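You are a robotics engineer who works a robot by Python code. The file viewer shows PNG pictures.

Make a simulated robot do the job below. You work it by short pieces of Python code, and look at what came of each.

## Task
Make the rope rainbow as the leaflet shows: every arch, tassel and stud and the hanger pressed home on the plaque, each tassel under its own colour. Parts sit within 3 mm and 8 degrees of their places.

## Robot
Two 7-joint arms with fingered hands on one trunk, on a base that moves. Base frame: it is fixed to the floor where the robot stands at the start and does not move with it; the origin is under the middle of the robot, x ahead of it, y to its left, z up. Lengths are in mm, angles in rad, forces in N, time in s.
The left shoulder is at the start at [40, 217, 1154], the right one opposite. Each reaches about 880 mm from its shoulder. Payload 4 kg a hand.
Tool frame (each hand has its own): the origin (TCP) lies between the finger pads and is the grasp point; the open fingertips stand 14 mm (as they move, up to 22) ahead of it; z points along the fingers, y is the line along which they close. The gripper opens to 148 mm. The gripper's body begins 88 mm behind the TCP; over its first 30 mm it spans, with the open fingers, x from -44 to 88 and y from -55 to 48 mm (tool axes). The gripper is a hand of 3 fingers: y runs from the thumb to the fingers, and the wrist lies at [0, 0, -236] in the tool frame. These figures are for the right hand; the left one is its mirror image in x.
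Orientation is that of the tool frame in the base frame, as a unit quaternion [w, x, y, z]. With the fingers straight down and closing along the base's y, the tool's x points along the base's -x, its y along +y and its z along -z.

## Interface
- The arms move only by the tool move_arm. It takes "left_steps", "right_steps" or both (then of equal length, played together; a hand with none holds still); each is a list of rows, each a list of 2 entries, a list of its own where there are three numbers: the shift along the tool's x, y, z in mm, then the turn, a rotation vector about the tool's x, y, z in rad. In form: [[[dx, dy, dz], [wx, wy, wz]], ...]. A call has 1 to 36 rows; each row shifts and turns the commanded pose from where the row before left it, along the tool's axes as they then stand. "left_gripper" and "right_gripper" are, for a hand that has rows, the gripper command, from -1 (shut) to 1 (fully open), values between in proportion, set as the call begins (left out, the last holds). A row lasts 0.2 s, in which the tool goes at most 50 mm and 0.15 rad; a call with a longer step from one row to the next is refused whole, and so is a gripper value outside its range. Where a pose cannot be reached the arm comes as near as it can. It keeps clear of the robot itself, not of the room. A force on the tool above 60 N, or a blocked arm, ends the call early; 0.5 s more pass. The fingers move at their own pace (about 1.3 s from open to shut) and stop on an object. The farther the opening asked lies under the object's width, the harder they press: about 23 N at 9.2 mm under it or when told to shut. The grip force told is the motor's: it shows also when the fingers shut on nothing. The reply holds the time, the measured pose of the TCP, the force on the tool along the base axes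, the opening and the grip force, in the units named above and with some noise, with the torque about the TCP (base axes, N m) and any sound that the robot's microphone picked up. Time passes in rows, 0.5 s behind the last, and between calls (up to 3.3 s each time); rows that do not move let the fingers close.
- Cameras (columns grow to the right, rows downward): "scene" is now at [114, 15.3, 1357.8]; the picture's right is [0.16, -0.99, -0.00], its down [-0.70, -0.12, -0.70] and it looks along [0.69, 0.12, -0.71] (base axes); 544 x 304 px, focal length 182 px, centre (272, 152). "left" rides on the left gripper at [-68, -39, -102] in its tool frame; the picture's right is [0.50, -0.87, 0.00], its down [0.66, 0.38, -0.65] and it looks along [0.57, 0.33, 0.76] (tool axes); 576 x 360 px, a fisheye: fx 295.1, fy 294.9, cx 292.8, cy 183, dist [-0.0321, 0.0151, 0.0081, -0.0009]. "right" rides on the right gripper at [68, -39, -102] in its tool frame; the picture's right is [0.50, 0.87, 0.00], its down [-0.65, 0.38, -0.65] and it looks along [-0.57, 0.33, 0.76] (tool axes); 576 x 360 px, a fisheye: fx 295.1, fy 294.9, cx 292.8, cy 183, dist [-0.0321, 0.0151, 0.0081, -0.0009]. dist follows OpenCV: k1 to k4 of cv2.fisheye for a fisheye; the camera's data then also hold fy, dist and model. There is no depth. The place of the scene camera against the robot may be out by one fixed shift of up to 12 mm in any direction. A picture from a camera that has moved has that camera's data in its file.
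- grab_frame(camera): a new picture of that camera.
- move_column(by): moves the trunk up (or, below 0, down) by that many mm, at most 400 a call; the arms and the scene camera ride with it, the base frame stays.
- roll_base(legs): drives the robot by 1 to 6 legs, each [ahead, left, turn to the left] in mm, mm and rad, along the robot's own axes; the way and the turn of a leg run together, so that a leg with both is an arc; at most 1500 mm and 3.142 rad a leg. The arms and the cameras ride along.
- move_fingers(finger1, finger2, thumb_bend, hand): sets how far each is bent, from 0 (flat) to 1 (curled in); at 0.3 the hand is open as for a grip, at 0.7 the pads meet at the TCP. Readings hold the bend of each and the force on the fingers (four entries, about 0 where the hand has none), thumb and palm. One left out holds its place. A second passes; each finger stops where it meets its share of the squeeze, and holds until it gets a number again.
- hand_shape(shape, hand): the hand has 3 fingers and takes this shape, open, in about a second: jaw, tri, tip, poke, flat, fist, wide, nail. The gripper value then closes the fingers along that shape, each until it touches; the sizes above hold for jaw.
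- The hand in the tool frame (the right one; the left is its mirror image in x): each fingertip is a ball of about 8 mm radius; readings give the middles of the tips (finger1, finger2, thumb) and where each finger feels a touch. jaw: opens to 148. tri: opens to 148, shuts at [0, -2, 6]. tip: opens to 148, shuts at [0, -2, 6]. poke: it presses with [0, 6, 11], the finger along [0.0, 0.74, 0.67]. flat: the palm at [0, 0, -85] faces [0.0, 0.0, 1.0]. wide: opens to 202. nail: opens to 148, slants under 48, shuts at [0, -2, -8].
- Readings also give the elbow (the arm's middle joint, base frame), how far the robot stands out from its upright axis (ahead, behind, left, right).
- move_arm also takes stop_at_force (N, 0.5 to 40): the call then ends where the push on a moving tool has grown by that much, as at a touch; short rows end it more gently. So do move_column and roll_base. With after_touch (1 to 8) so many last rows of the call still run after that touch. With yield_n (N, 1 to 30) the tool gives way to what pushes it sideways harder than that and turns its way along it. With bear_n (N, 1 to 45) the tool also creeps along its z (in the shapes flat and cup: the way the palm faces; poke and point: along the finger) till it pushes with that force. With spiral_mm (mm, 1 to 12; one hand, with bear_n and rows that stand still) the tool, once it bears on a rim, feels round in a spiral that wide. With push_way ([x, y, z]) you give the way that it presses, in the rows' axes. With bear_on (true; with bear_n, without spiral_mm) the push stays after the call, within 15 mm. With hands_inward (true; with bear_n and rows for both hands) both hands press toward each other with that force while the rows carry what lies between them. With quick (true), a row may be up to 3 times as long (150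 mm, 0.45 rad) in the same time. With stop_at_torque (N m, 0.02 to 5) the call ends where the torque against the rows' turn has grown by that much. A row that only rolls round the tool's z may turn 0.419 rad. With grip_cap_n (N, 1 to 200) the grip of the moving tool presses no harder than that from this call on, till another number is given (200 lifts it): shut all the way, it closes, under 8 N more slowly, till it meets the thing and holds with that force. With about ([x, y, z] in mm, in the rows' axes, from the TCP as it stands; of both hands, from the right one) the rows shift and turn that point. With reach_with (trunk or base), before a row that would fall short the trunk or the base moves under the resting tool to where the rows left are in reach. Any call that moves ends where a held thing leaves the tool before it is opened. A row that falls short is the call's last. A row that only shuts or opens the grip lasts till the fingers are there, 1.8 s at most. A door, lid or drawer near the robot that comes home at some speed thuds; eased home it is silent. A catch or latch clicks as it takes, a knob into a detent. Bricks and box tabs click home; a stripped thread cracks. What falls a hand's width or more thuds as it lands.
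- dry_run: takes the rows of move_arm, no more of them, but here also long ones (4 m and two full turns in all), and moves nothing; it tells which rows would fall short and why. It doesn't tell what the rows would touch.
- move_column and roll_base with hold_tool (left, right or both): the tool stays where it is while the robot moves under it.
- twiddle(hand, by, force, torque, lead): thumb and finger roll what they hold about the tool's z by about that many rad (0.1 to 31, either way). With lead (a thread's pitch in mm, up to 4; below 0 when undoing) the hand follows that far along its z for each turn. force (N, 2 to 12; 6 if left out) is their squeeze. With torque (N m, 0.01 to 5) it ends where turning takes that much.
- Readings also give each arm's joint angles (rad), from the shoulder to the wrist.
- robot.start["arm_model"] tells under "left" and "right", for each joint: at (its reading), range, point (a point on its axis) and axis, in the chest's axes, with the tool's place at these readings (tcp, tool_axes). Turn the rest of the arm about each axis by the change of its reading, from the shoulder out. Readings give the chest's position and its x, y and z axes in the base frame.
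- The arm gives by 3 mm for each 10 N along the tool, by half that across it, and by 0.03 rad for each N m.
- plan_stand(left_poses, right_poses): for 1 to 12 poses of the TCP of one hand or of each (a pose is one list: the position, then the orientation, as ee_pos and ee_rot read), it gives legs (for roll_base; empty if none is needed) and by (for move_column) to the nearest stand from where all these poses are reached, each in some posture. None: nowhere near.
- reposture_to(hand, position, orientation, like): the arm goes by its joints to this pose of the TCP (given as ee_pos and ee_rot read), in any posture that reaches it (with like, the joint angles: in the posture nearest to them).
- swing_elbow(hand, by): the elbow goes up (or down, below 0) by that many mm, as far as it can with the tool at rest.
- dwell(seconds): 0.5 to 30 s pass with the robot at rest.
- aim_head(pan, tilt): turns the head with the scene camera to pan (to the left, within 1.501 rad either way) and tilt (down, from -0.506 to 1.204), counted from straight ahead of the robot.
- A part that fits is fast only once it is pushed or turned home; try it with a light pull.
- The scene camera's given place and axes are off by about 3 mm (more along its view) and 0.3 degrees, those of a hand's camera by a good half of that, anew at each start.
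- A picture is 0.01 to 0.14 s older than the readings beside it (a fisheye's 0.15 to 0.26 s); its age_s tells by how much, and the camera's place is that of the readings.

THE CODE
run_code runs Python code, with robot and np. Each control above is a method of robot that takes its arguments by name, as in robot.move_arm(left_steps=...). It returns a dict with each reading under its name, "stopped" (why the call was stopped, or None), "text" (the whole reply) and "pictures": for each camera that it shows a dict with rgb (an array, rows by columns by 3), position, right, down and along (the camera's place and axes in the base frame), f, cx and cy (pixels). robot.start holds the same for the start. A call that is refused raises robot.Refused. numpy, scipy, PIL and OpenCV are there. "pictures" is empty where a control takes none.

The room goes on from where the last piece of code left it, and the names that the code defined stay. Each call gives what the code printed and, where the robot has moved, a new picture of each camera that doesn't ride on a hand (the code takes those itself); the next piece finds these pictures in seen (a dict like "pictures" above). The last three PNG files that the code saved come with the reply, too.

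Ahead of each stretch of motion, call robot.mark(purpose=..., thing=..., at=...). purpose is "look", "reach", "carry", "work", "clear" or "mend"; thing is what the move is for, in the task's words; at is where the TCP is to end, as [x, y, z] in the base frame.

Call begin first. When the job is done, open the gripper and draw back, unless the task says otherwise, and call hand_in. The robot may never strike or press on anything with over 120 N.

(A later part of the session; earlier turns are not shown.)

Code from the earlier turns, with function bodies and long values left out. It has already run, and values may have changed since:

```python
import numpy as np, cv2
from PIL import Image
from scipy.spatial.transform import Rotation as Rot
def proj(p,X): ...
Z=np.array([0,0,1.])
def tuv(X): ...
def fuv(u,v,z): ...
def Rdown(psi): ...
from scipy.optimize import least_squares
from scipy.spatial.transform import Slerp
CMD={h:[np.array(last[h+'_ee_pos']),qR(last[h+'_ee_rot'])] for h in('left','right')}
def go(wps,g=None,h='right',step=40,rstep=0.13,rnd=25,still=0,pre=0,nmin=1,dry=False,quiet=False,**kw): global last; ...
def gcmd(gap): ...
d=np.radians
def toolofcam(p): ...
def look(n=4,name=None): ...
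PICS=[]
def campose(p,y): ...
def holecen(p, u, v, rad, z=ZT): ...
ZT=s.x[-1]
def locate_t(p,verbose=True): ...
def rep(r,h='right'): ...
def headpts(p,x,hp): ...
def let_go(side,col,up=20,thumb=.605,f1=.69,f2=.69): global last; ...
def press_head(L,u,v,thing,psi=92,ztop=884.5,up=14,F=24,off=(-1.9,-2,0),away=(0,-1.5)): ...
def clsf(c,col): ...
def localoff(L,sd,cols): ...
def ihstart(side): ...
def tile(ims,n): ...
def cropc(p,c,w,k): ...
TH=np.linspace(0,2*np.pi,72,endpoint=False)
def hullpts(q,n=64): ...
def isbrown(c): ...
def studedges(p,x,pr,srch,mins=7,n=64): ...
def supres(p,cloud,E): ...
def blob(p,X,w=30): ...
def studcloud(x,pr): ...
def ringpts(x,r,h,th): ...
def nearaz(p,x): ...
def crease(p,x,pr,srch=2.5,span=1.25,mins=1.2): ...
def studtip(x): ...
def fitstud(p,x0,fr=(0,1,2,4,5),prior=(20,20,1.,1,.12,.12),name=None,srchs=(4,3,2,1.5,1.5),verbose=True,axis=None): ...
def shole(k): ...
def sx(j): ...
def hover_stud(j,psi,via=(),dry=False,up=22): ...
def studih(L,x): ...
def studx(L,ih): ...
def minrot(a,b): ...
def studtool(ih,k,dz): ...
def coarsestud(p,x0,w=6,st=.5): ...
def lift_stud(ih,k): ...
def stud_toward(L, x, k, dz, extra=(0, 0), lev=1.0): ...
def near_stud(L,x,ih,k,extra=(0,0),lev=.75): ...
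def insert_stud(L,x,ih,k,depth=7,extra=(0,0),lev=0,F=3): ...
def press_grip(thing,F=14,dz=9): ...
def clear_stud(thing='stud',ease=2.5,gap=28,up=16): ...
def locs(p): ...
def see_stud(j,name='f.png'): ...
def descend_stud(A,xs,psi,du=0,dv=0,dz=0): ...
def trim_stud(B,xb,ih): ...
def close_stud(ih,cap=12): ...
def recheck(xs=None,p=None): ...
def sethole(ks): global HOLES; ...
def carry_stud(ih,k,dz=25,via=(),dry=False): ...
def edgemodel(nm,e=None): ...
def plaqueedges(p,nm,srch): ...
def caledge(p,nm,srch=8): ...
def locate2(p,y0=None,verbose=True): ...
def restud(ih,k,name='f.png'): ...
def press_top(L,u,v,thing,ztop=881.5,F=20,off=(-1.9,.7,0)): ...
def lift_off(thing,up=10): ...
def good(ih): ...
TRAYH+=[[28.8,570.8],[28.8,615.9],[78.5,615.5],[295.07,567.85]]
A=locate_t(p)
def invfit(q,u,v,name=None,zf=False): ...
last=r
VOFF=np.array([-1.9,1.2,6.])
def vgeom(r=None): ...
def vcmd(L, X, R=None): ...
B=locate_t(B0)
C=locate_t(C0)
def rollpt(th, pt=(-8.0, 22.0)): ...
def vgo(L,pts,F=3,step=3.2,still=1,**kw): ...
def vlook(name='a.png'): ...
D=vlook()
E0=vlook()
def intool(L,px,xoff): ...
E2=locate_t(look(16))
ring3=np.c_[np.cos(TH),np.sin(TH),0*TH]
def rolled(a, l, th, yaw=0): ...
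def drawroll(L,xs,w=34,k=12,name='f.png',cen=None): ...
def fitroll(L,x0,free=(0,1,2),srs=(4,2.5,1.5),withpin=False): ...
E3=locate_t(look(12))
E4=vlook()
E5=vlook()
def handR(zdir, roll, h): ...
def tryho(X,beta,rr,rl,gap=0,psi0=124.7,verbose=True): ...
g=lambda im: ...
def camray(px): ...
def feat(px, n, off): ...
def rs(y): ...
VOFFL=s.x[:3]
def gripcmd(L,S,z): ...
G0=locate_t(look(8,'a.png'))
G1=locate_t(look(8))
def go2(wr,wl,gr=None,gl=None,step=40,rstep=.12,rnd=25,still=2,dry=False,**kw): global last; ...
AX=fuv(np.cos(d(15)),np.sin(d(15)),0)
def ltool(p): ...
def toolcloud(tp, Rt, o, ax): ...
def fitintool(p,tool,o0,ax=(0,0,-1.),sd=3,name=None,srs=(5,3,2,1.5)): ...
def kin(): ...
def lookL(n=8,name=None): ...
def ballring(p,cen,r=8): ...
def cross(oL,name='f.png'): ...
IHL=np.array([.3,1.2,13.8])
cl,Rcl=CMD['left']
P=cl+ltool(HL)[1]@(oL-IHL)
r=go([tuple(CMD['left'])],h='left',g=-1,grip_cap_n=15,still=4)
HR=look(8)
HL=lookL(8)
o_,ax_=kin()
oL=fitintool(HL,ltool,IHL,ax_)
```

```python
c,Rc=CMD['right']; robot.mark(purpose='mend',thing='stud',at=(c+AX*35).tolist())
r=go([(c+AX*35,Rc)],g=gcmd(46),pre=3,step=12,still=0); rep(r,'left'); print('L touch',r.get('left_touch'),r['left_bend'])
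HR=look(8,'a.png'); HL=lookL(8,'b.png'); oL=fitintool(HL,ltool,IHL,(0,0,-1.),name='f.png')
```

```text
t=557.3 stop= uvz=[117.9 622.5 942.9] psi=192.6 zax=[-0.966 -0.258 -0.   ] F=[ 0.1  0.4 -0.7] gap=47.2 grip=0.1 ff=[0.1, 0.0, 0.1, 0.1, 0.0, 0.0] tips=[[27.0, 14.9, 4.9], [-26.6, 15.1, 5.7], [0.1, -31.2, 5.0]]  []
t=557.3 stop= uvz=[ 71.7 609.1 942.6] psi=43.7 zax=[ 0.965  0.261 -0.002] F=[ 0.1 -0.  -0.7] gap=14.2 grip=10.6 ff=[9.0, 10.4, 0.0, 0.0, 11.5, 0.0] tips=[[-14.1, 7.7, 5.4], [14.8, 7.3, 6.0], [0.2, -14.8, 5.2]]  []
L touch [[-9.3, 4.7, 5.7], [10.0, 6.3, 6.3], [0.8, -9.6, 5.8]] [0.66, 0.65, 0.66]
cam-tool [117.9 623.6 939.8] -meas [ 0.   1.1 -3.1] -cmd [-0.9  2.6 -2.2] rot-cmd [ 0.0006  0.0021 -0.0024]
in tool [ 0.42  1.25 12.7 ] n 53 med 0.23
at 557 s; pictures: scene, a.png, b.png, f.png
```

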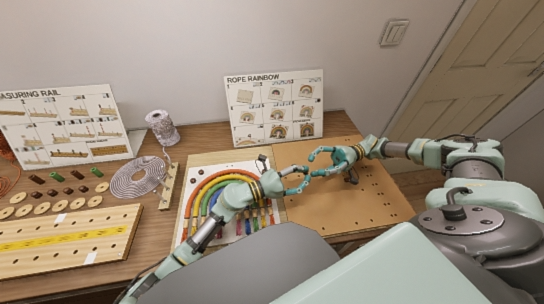

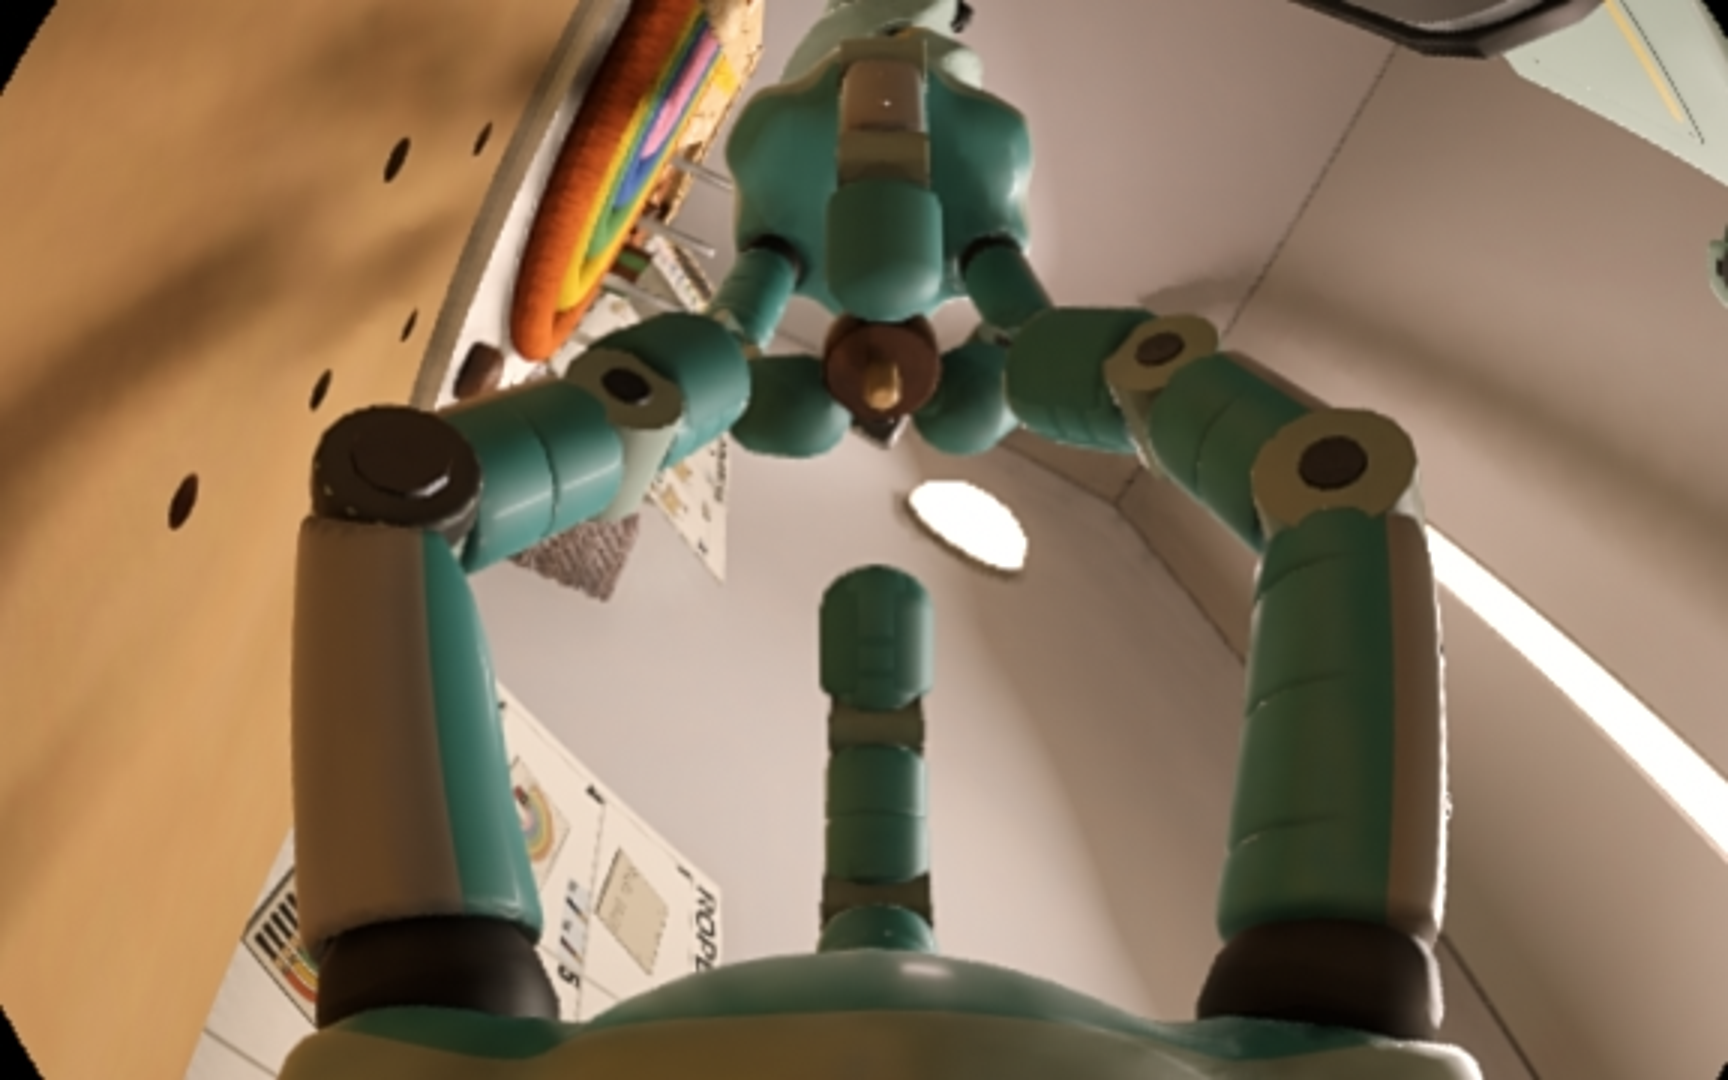

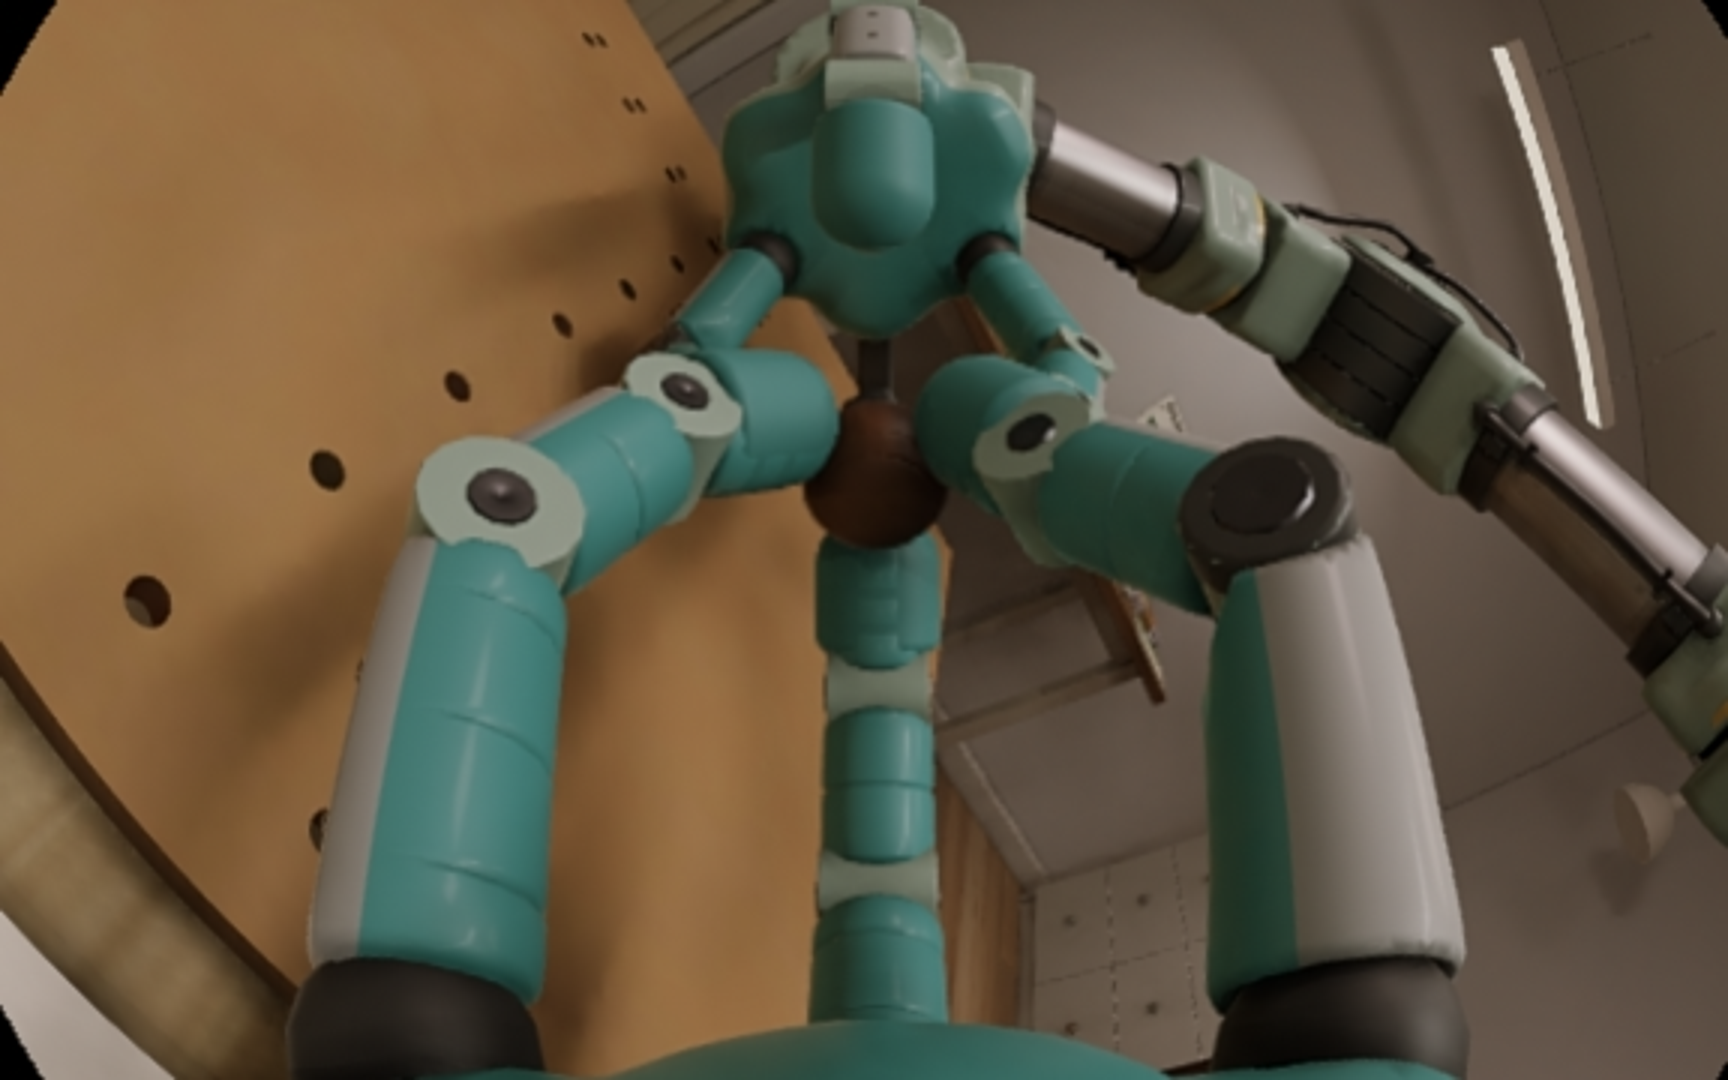

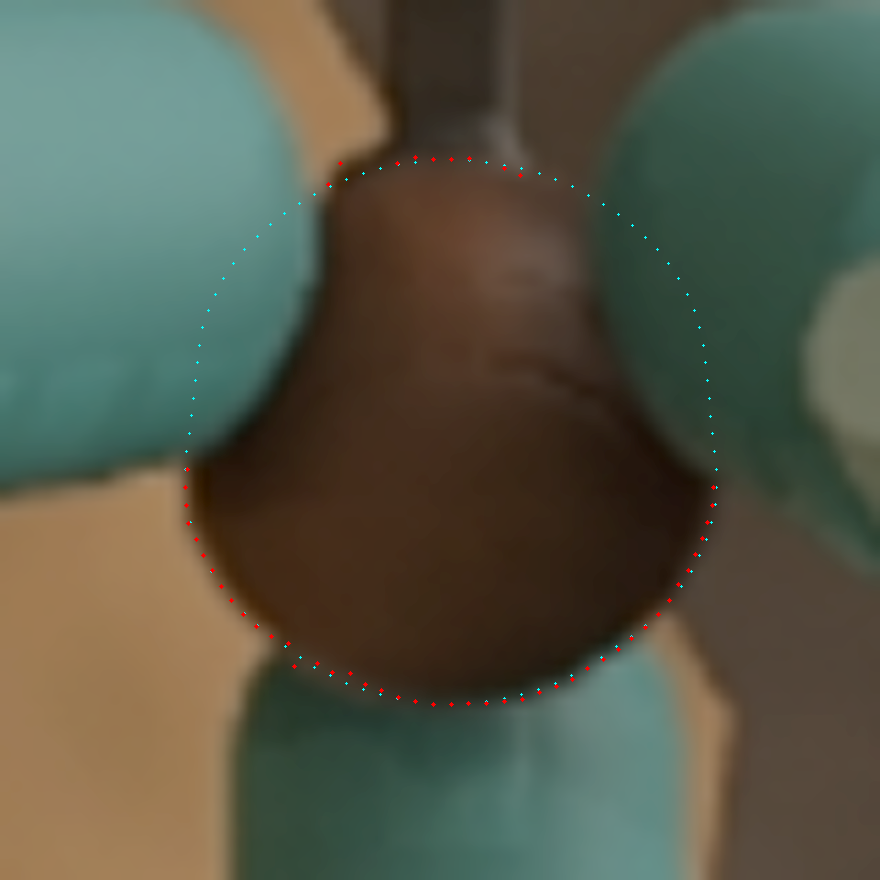

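```python
IHL=oL.copy(); TH1=np.array([28.8,615.9]); RLv=Rdown(d(105))
PLv=fuv(*TH1,ZT+10+13)-RLv@IHL
cl,Rcl=CMD['left']; c,Rc=CMD['right']
sl=Slerp([0,1],Rot.from_matrix([Rcl,RLv])); sr=Slerp([0,1],Rot.from_matrix([Rc,Rdown(d(120))]))
WL=[(fuv(40,614,925),sl(.65).as_matrix()),(PLv+Z*12,RLv),(PLv,RLv)]
WR=[(fuv(185,635,932),sr(.45).as_matrix()),(fuv(222,640,905),Rdown(d(120)))]
a_=go2(WR,WL,dry=True,step=25,rstep=.085,rnd=12)
```

```text
20 left hand would fall short: row 19, 20 (row 19: joint 2 at its end (1 is at the shoulder); short by 3.0 mm and 0.035 rad; no clear posture reaches the last pose from here; it does with the base -71.0 mm ahead and -71.0 to the left; it does with the tool turned by [-0.227, -0.14, 0.0] rad about the base axes; with reach_with the robot looks for a place from which the rows are in reach)
left fingertips at the last pose, as now bent (base frame): [[604.0, 175.0, 869.0], [579.0, 159.0, 869.0], [604.0, 148.0, 869.0]]
right fingertips at the last pose, as now bent (base frame): [[649.0, -25.0, 899.0
at 557 s; pictures: scene
```

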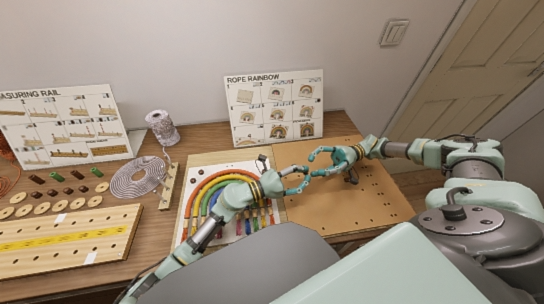

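```python
print(last['left_joint angles'])
for th1 in ((28.8,570.8),(45,570.8),(28.8,590),(53.1,458.4)):
  for zz in (ZT+10,):
    PLv=fuv(*th1,zz+13)-RLv@IHL
    WL=[(fuv(th1[0]+11,(th1[1]*2+609)/3,925),sl(.65).as_matrix()),(PLv+Z*12,RLv),(PLv-Z*28,RLv)]
    print(th1); a_=go2(WR,WL,dry=True,step=25,rstep=.085,rnd=12)
```

```text
[0.497, 0.01, -1.058, 1.504, -1.574, 0.635, -1.414]
(28.8, 570.8)
22 every row is in reach
left fingertips at the last pose, as now bent (base frame): [[562.0, 161.0, 842.0], [537.0, 146.0, 842.0], [562.0, 134.0, 841.0]]
right fingertips at the last pose, as now bent (base frame): [[649.0, -25.0, 899.0], [685.0, 14.0, 900.0], [701.0, -36.0, 900.0]]
(45, 570.8)
22 left hand would fall short: row 20, 22 (row 20: joint 2 at its end (1 is at the shoulder); short by 6.0 mm and 0.035 rad; no clear posture reaches the last pose from here; it does with the base -71.0 mm ahead and -71.0 to the left; it does with the tool turned by [-0.227, -0.14, 0.0] rad about the base axes; with reach_with the robot looks for a place from which the rows are in reach)
left fingertips at the last pose, as now bent (base frame): [[566.0, 146.0, 841.0], [542.0, 130.0, 841.0], [567.0, 119.0, 841.0]]
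right fingertips at the last pose, as now bent (base frame): [[649.0, -25.0, 899.0
(28.8, 590)
22 left hand would fall short: row 22 (row 22: joint 2 at its end (1 is at the shoulder); short by 12.0 mm and 0.017 rad; the last pose is in reach with the trunk moved by -50.0 mm; with reach_with the robot looks for a place from which the rows are in reach)
left fingertips at the last pose, as now bent (base frame): [[579.0, 167.0, 842.0], [554.0, 151.0, 842.0], [580.0, 140.0, 842.0]]
right fingertips at the last pose, as now bent (base frame): [[649.0, -25.0, 899.0], [685.0, 14.0, 900.0], [701.0, -36.0, 900.0]]
(53.1, 458.4)
22 left hand would fall short: row 20, 21, 22 (row 20: joint 2 at its end (1 is at the shoulder); short by 7.0 mm and 0.035 rad; no clear posture reaches the last pose from here; it does with the base -100.0 mm ahead and 0.0 to the left; it does with the tool turned by [-0.227, -0.14, 0.0] rad about the base axes; with reach_with the robot looks for a place from which the rows are in reach)
left fingertips at the last pose, as now bent (base frame): [[462.0, 103.0, 842.0], [437.0, 88.0, 842.0], [462.0, 76.0, 841.0]]
right fingertips at the last pose, as now bent (base frame): [[649.0, -25.0, 899.
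at 557 s; pictures: scene
```

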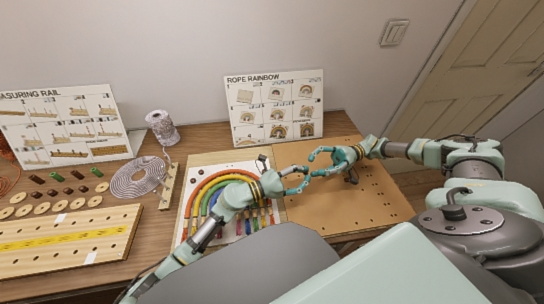

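```python
TH1=np.array([28.81,570.77]); PLv=fuv(*TH1,ZT+10+12)-RLv@IHL
W0=[(fuv(40,586,925),sl(.65).as_matrix()),(PLv+Z*12,RLv),(PLv,RLv)]
a_=go2(WR,W0+[(PLv+fuv(7,5,-23),RLv)],dry=True,step=25,rstep=.085,rnd=12); ok=robot.dry_run(**a_)['text'].startswith('every')
print(ok)
if ok:
    robot.mark(purpose='mend',thing='stud',at=(PLv-Z*20).tolist())
    r=go2(WR,W0,gr=gcmd(34),step=25,rstep=.085,rnd=12,still=3); print(r.get('left_touch'),r['left_joint angles'])
    HR=look(8,'a.png'); HL=lookL(8,'b.png'); oL=fitintool(HL,ltool,IHL,(0,0,-1.),name='f.png')
```

```text
21 left hand would fall short: row 21 (row 21: joint 2 at its end (1 is at the shoulder); short by 11.0 mm and 0.0 rad; no clear posture reaches the last pose from here; it does with the base -71.0 mm ahead and -71.0 to the left; it does with the tool turned by [-0.227, -0.14, 0.0] rad about the base axes; with reach_with the robot looks for a place from which the rows are in reach)
left fingertips at the last pose, as now bent (base frame): [[568.0, 156.0, 845.0], [543.0, 140.0, 845.0], [568.0, 129.0, 845.0]]
right fingertips at the last pose, as now bent (base frame): [[649.0, -25.0, 898.0], [6
False
at 557 s; pictures: scene
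```

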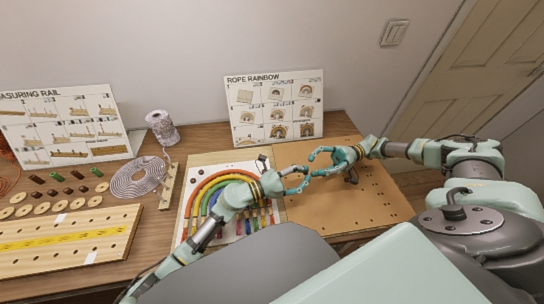

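```python
for ang,az in ((3,15),(5,15),(5,-10),(7,15)):
    ax2=fuv(np.cos(d(az)),np.sin(d(az)),0); Rl2=Rot.from_rotvec(np.cross(-Z,ax2)*d(ang)).as_matrix()@RLv
    P2=fuv(*TH1,ZT+12)-Rl2@(IHL+[0,0,10]); sl=Slerp([0,1],Rot.from_matrix([CMD['left'][1],Rl2]))
    W0=[(fuv(40,586,925),sl(.65).as_matrix()),(P2+Z*12,Rl2),(P2,Rl2)]
    print(ang,az,tuv(Rl2[:,2]).round(3)); a_=go2(WR,W0+[(P2+fuv(7,5,-23),Rl2)],dry=True,step=25,rstep=.085,rnd=12)
```

```text
3 15 [ 0.051  0.014 -0.999]
21 every row is in reach
left fingertips at the last pose, as now bent (base frame): [[567.0, 157.0, 845.0], [543.0, 141.0, 845.0], [568.0, 130.0, 846.0]]
right fingertips at the last pose, as now bent (base frame): [[649.0, -25.0, 898.0], [684.0, 14.0, 899.0], [701.0, -36.0, 899.0]]
5 15 [ 0.084  0.023 -0.996]
20 every row is in reach
left fingertips at the last pose, as now bent (base frame): [[567.0, 157.0, 845.0], [542.0, 141.0, 845.0], [567.0, 130.0, 847.0]]
right fingertips at the last pose, as now bent (base frame): [[649.0, -25.0, 899.0], [685.0, 14.0, 900.0], [701.0, -36.0, 900.0]]
5 -10 [ 0.086 -0.015 -0.996]
21 every row is in reach
left fingertips at the last pose, as now bent (base frame): [[568.0, 157.0, 844.0], [543.0, 142.0, 845.0], [568.0, 131.0, 847.0]]
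right fingertips at the last pose, as now bent (base frame): [[649.0, -25.0, 898.0], [684.0, 14.0, 899.0], [701.0, -36.0, 899.0]]
7 15 [ 0.118  0.032 -0.993]
20 every row is in reach
left fingertips at the last pose, as now bent (base frame): [[567.0, 157.0, 845.0], [542.0, 141.0, 845.0], [567.0, 130.0, 847.0]]
right fingertips at the last pose, as now bent (base frame): [[649.0, -25.0, 899.0], [685.0, 14.0, 900.0], [701.0, -36.0, 900.0]]
at 557 s; pictures: scene
```

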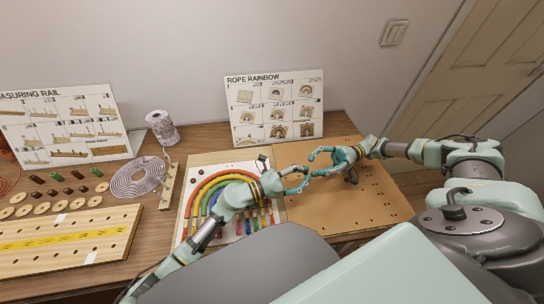

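```python
Rl2=Rot.from_rotvec(np.cross(-Z,AX)*d(4)).as_matrix()@RLv
P2=fuv(*TH1,ZT+12)-Rl2@(IHL+[0,0,10]); sl=Slerp([0,1],Rot.from_matrix([CMD['left'][1],Rl2]))
W0=[(fuv(40,586,925),sl(.65).as_matrix()),(P2+Z*12,Rl2),(P2,Rl2)]
robot.mark(purpose='mend',thing='stud',at=(P2-Z*19).tolist())
r=go2(WR,W0,gr=gcmd(34),step=25,rstep=.085,rnd=12,still=3); print(r.get('left_touch'),r['left_joint angles'])
HR=look(8,'a.png'); HL=lookL(8,'b.png'); oL=fitintool(HL,ltool,IHL,(0,0,-1.),name='f.png')
```

```text
t=562.2 stop= uvz=[221.3 642.7 905. ] psi=120.0 zax=[ 0.002  0.002 -1.   ] F=[-0.7  0.3  0.4] gap=34.6 grip=0.2 ff=[0.1, 0.0, 0.0, 0.1, 0.1, 0.0] tips=[[20.9, 11.4, 6.1], [-21.5, 12.5, 6.0], [-0.9, -24.7, 5.8]]  []
t=562.2 stop= uvz=[ 28.8 571.7 874. ] psi=105.0 zax=[ 0.07   0.014 -0.997] F=[0.1 0.3 0.2] gap=13.3 grip=10.6 ff=[9.3, 10.9, 0.0, 0.0, 12.0, 0.0] tips=[[-14.0, 6.9, 6.5], [14.8, 7.3, 6.0], [-0.4, -14.8, 7.0]]  []
[[-8.6, 5.5, 5.6], [10.8, 6.5, 5.9], [-0.1, -10.0, 6.6]] [1.267, -0.337, -1.677, 1.384, -2.396, 1.735, -0.386]
cam-tool [221.9 641.7 904.6] -meas [ 0.6 -1.  -0.4] -cmd [-0.1  1.7 -0.4] rot-cmd [0.0006 0.0005 0.0004]
in tool [ 0.64  1.08 12.81] n 57 med 0.18
at 562 s; pictures: scene, a.png, b.png, f.png
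```

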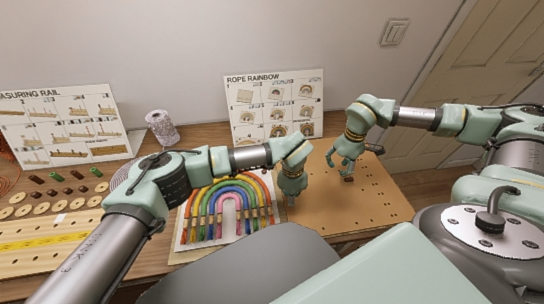

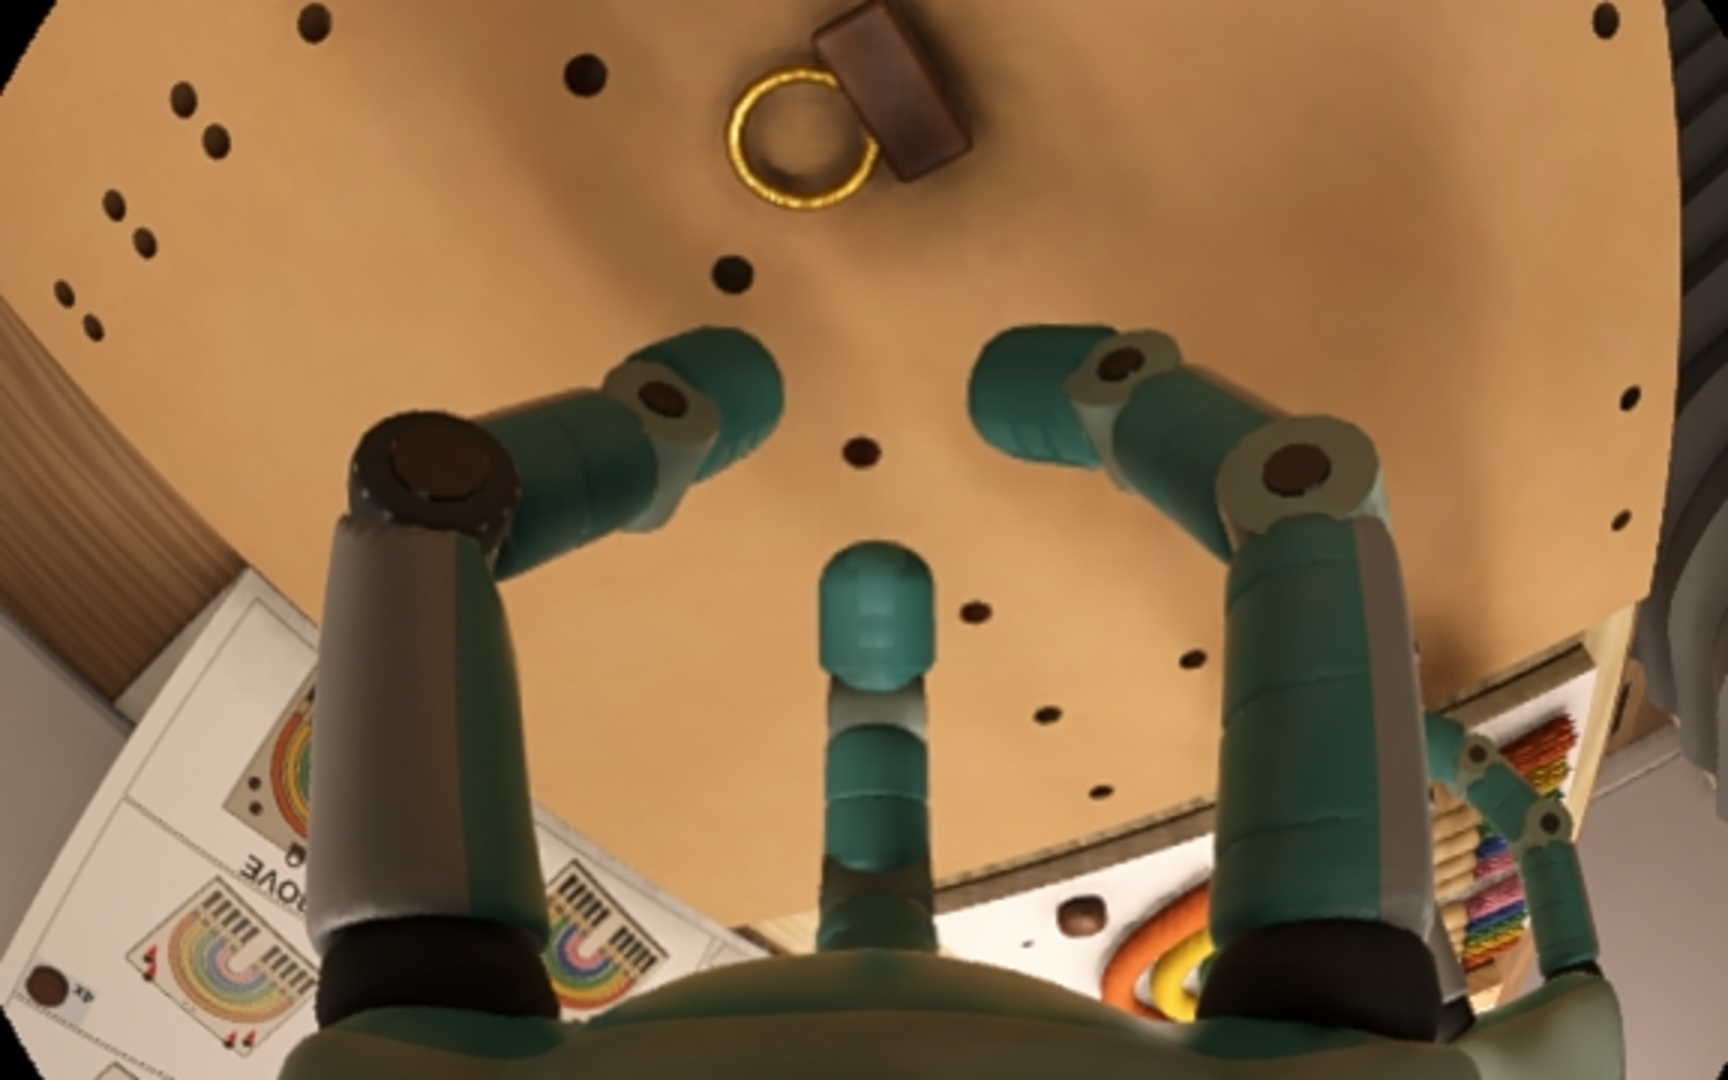

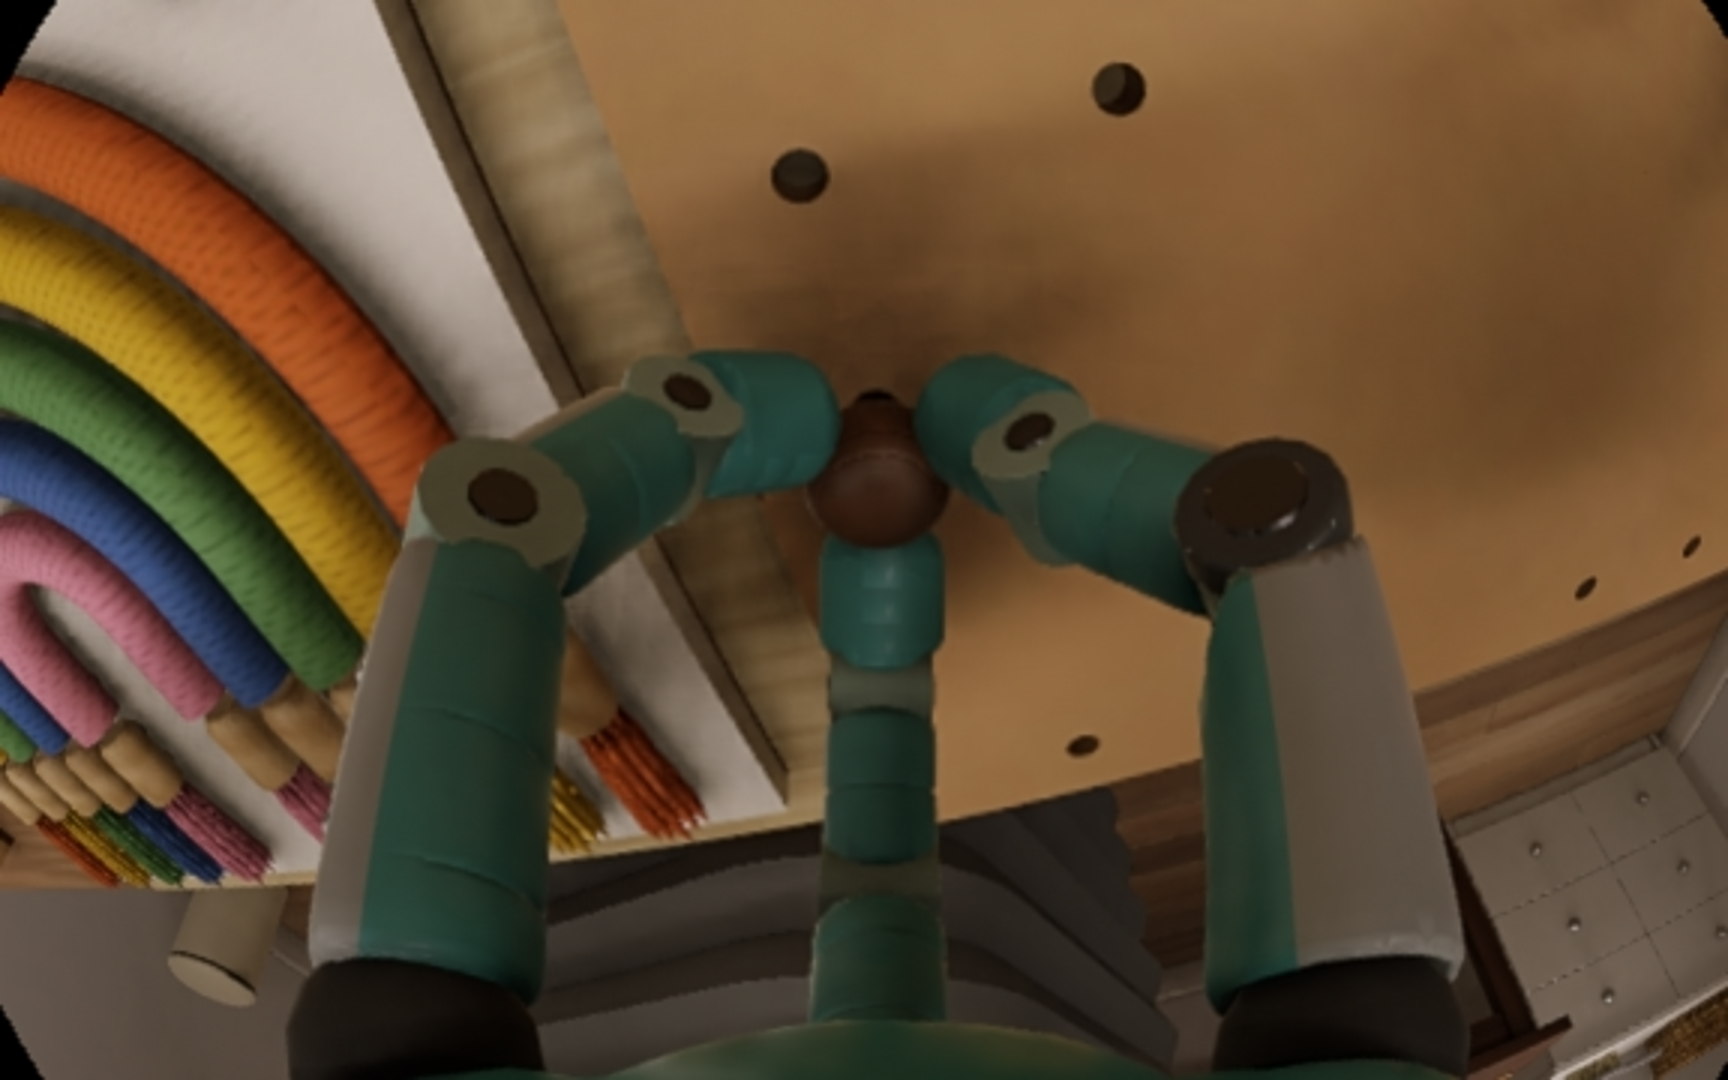

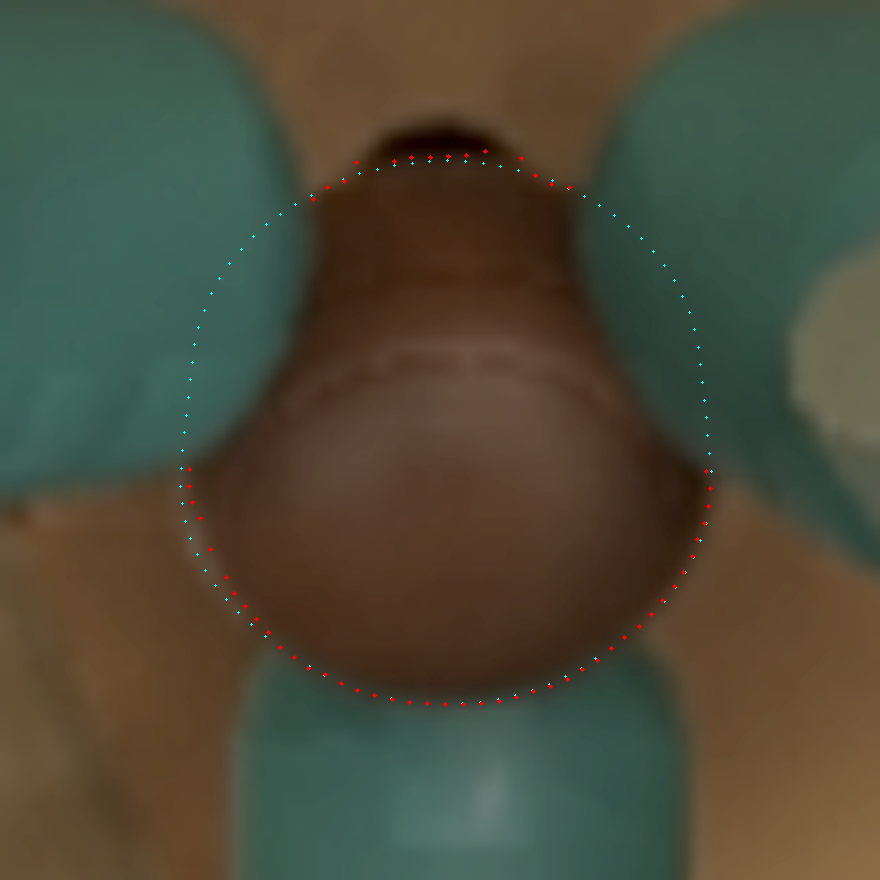

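```python
def coarseL(p,obs):
    X=np.array([fuv(*o[0],ZT) for o in obs]); c=(np.array([o[1] for o in obs])+.5)/3-.5
    s=least_squares(lambda y:np.r_[((proj(campose(p,y),X)-c)/.5).ravel(),y[:3]/8,y[3:]/.004],np.zeros(6),x_scale=[1,1,1,.002,.002,.002]); print(tuv(s.x[:3]).round(2),s.x[3:].round(4),(s.fun[:-6]*.5).round(1)); return s.x
yL=coarseL(HL,[((28.8,615.9),(800,175)),((78.5,615.5),(1119,88)),((53.1,458.4),(1082,745)),((217.34,458.1),(1585,588)),((269.36,458.03),(1691,546))])
LL=locate_t(campose(HL,yL)); tl,Rl=ltool(LL); IHL=(IHL+oL)/2
tip=tl+Rl@(IHL+[0,0,10]); print('pin tip rel hole',(tuv(tip)-[*TH1,ZT]).round(2))
HRt=locate_t(HR)
im,f=cropc(LL,proj(LL,tip[None])[0],30,12); im=(255*(im/255.)**.6).astype(np.uint8)
for q in proj(LL,fuv(*TH1,ZT)+4.4*ring3): cv2.circle(im,f(q),1,(0,255,255),-1)
Image.fromarray(im).save('f.png')
```

```text
[-1.31  3.86 -8.65] [-0.0062  0.0115 -0.0059] [ 0.5 -2.6 -1.2  2.2  0.6  1.1  0.2 -0.   0.  -0.1]
tray holes 5 shift [ 0.61  1.62 -2.32] sd [1.05 0.19 0.65] rms px 1.06
pin tip rel hole [-0.49  1.2   6.02]
tray holes 12 shift [-0.43 -1.37 -0.2 ] sd [0.18 0.29 0.21] rms px 0.17
at 562 s; pictures: f.png
```

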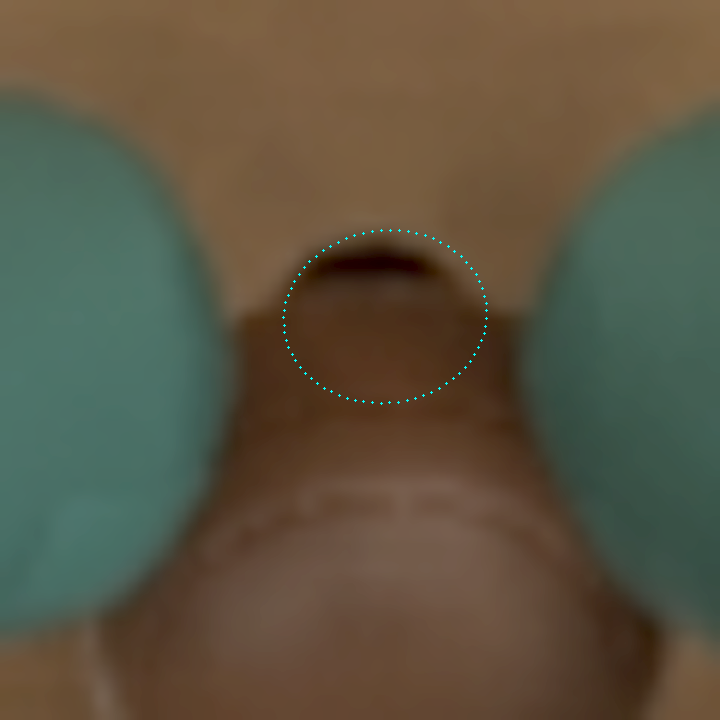

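```python
PP=[A,B,C,D,E0,E2,E3,E4,E5,G0,G1,HRt]
raw=[p for p in PICS[-26:] if tuv(toolofcam(p)[1][:,2])[2]<-.99]
idx=[i for i,h in enumerate(TRAYH)]
obs=[]
for k,p_ in enumerate(raw):
    q=locate_t(p_,verbose=False)
    for i,h in enumerate(TRAYH):
        c=holecen(q,h[0],h[1],4.4,ZT)
        if c is not None: obs.append((k,i,c))
freeh=[27,28,29,30]; print([TRAYH[i] for i in freeh],len(raw),len(obs),[sum(o[1]==i for o in obs) for i in freeh])
def unpack(y):
    H=np.array(TRAYH,float); H[freeh]+=y[:8].reshape(4,2); return H,y[8:].reshape(-1,6)
def rs(y):
    H,Y=unpack(y); qs=[campose(p_,Y[k]) for k,p_ in enumerate(raw)]
    return np.r_[np.concatenate([(proj(qs[k],fuv(*H[i],ZT)[None])[0]-c)/.15 for k,i,c in obs]),(Y[:,:3]/2).ravel(),(Y[:,3:]/.002).ravel(),y[:8]/3]
s=least_squares(rs,np.zeros(8+6*len(raw)),loss='soft_l1',x_scale=np.r_[np.ones(8),np.tile([1,1,1,.002,.002,.002],len(raw))],max_nfev=25)
H,Y=unpack(s.x); print(H[freeh].round(2)); e=np.linalg.norm(s.fun[:2*len(obs)].reshape(-1,2),axis=1)*.15; print(np.median(e),[(obs[j][0],obs[j][1],e[j].round(1)) for j in np.nonzero(e>.6)[0]])
```

```text
no tray holes
no tray holes
[[28.8, 570.8], [28.8, 615.9], [78.5, 615.5], [295.07, 567.85]] 21 118 [4, 7, 11, 0]
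[[ 26.57 568.08]
 [ 26.92 613.19]
 [ 78.62 615.19]
 [295.07 567.85]]
0.11443790968261822 [(3, 29, np.float64(1.0))]
at 562 s; pictures: none, as the robot has not moved
```

```python
for i in (27,28,29): TRAYH[i]=list(H[i])
TH1=H[27].copy()
yL=coarseL(HL,[(H[28],(800,175)),(H[29],(1119,88)),((53.1,458.4),(1082,745)),((217.34,458.1),(1585,588)),((269.36,458.03),(1691,546))])
def ltip(p,y):
    L=locate_t(campose(p,y)); tl,Rl=ltool(L); tip=tl+Rl@(IHL+[0,0,10]); print('pin tip rel hole',(tuv(tip)-[*TH1,ZT]).round(2),'axis',tuv(Rl[:,2]).round(3))
    im,f=cropc(L,proj(L,tip[None])[0],30,12); im=(255*(im/255.)**.6).astype(np.uint8)
    for q in proj(L,fuv(*TH1,ZT)+4.4*ring3): cv2.circle(im,f(q),1,(0,255,255),-1)
    Image.fromarray(im).save('f.png'); return L,tip
LL,tip=ltip(HL,yL)
```

```text
[-2.47  1.35 -6.18] [-0.0016  0.0015  0.0009] [-0.  -0.2 -0.3  0.1  0.4 -0.   0.1 -0.  -0.2  0.3]
tray holes 5 shift [ 0.07  0.25 -0.53] sd [0.19 0.14 0.28] rms px 0.09
pin tip rel hole [0.83 2.98 8.39] axis [ 0.071  0.011 -0.997]
at 562 s; pictures: f.png
```

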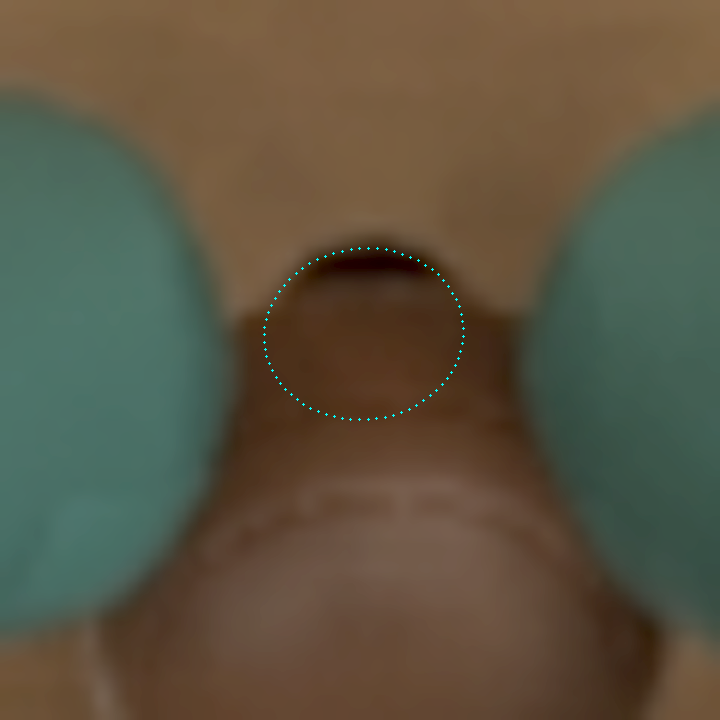

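```python
cl,Rcl=CMD['left']; P=cl+(fuv(TH1[0],TH1[1]-.3,ZT+2.4)-tip)
r=go([(P+Z*3,Rcl),(P,Rcl)],h='left',step=3.5,rnd=2,still=2,stop_at_force=2.5)
if r['stopped']: CMD['left'][1]=Rcl
HL=lookL(8); LL,tip=ltip(HL,yL)
```

```text
t=563.7 stop= uvz=[ 26.6 567.9 868.8] psi=105.1 zax=[ 0.062  0.017 -0.998] F=[ 0.5  0.3 -0.2] gap=13.9 grip=11.1 ff=[9.6, 11.6, 0.0, 0.1, 12.1, 0.0] tips=[[-14.0, 6.9, 6.5], [14.0, 8.2, 5.9], [-0.2, -15.4, 5.7]]  []
tray holes 4 shift [-0.18 -0.94  0.59] sd [0.19 0.15 0.25] rms px 0.07
pin tip rel hole [-1.15 -0.19  2.07] axis [ 0.062  0.01  -0.998]
at 564 s; pictures: scene, f.png
```

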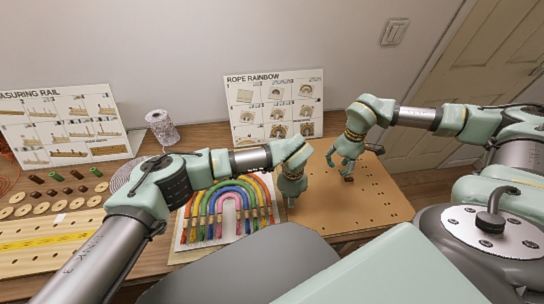

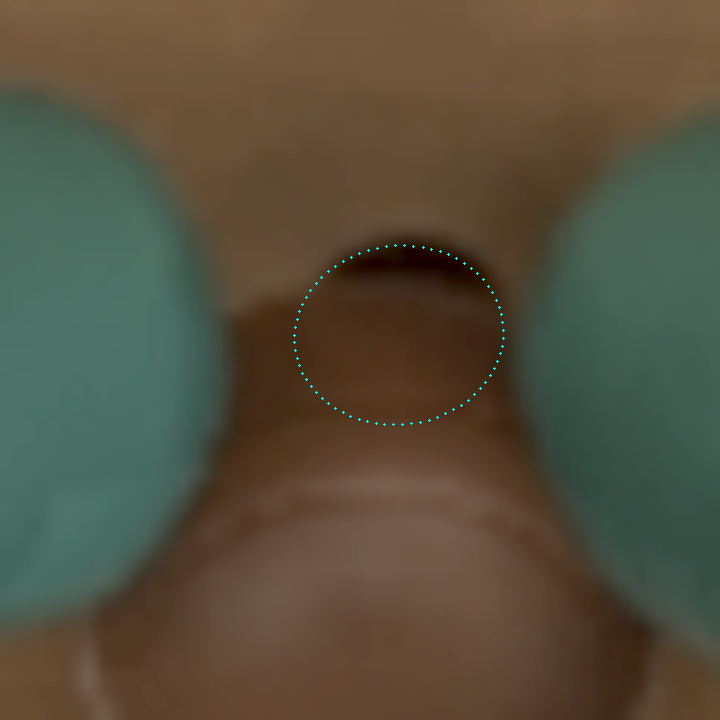

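```python
cl,Rcl=CMD['left']; P=cl+(fuv(TH1[0]+.3,TH1[1],ZT+1.2)-tip)
r=go([(P,Rcl),(P-Z*7.6+fuv(.3,0,0),Rcl)],h='left',step=2.4,rnd=.5,still=1,stop_at_force=2.5)
if r['stopped']: CMD['left'][1]=Rcl
print(r.get('left_touch'))
HL=lookL(8,'b.png'); LL,tip=ltip(HL,yL); oL=fitintool(HL,ltool,IHL,(0,0,-1.))
```

```text
t=565.0 stop= uvz=[ 29.1 569.5 860.8] psi=105.1 zax=[ 0.062  0.017 -0.998] F=[-0.1 -0.3  0.4] gap=13.5 grip=10.8 ff=[8.4, 11.1, 0.0, 0.1, 12.2, 0.0] tips=[[-14.2, 7.8, 5.7], [15.0, 8.3, 6.6], [-0.2, -15.4, 5.7]]  []
[[-8.6, 5.6, 6.2], [10.2, 6.3, 5.8], [0.1, -10.2, 5.6]]
tray holes 3 shift [ 1.04 -1.24  1.15] sd [0.17 0.22 0.43] rms px 0.08
pin tip rel hole [ 0.69  0.47 -4.4 ] axis [ 0.062  0.012 -0.998]
in tool [ 0.45  1.38 12.96] n 60 med 0.25
at 565 s; pictures: scene, b.png, f.png
```

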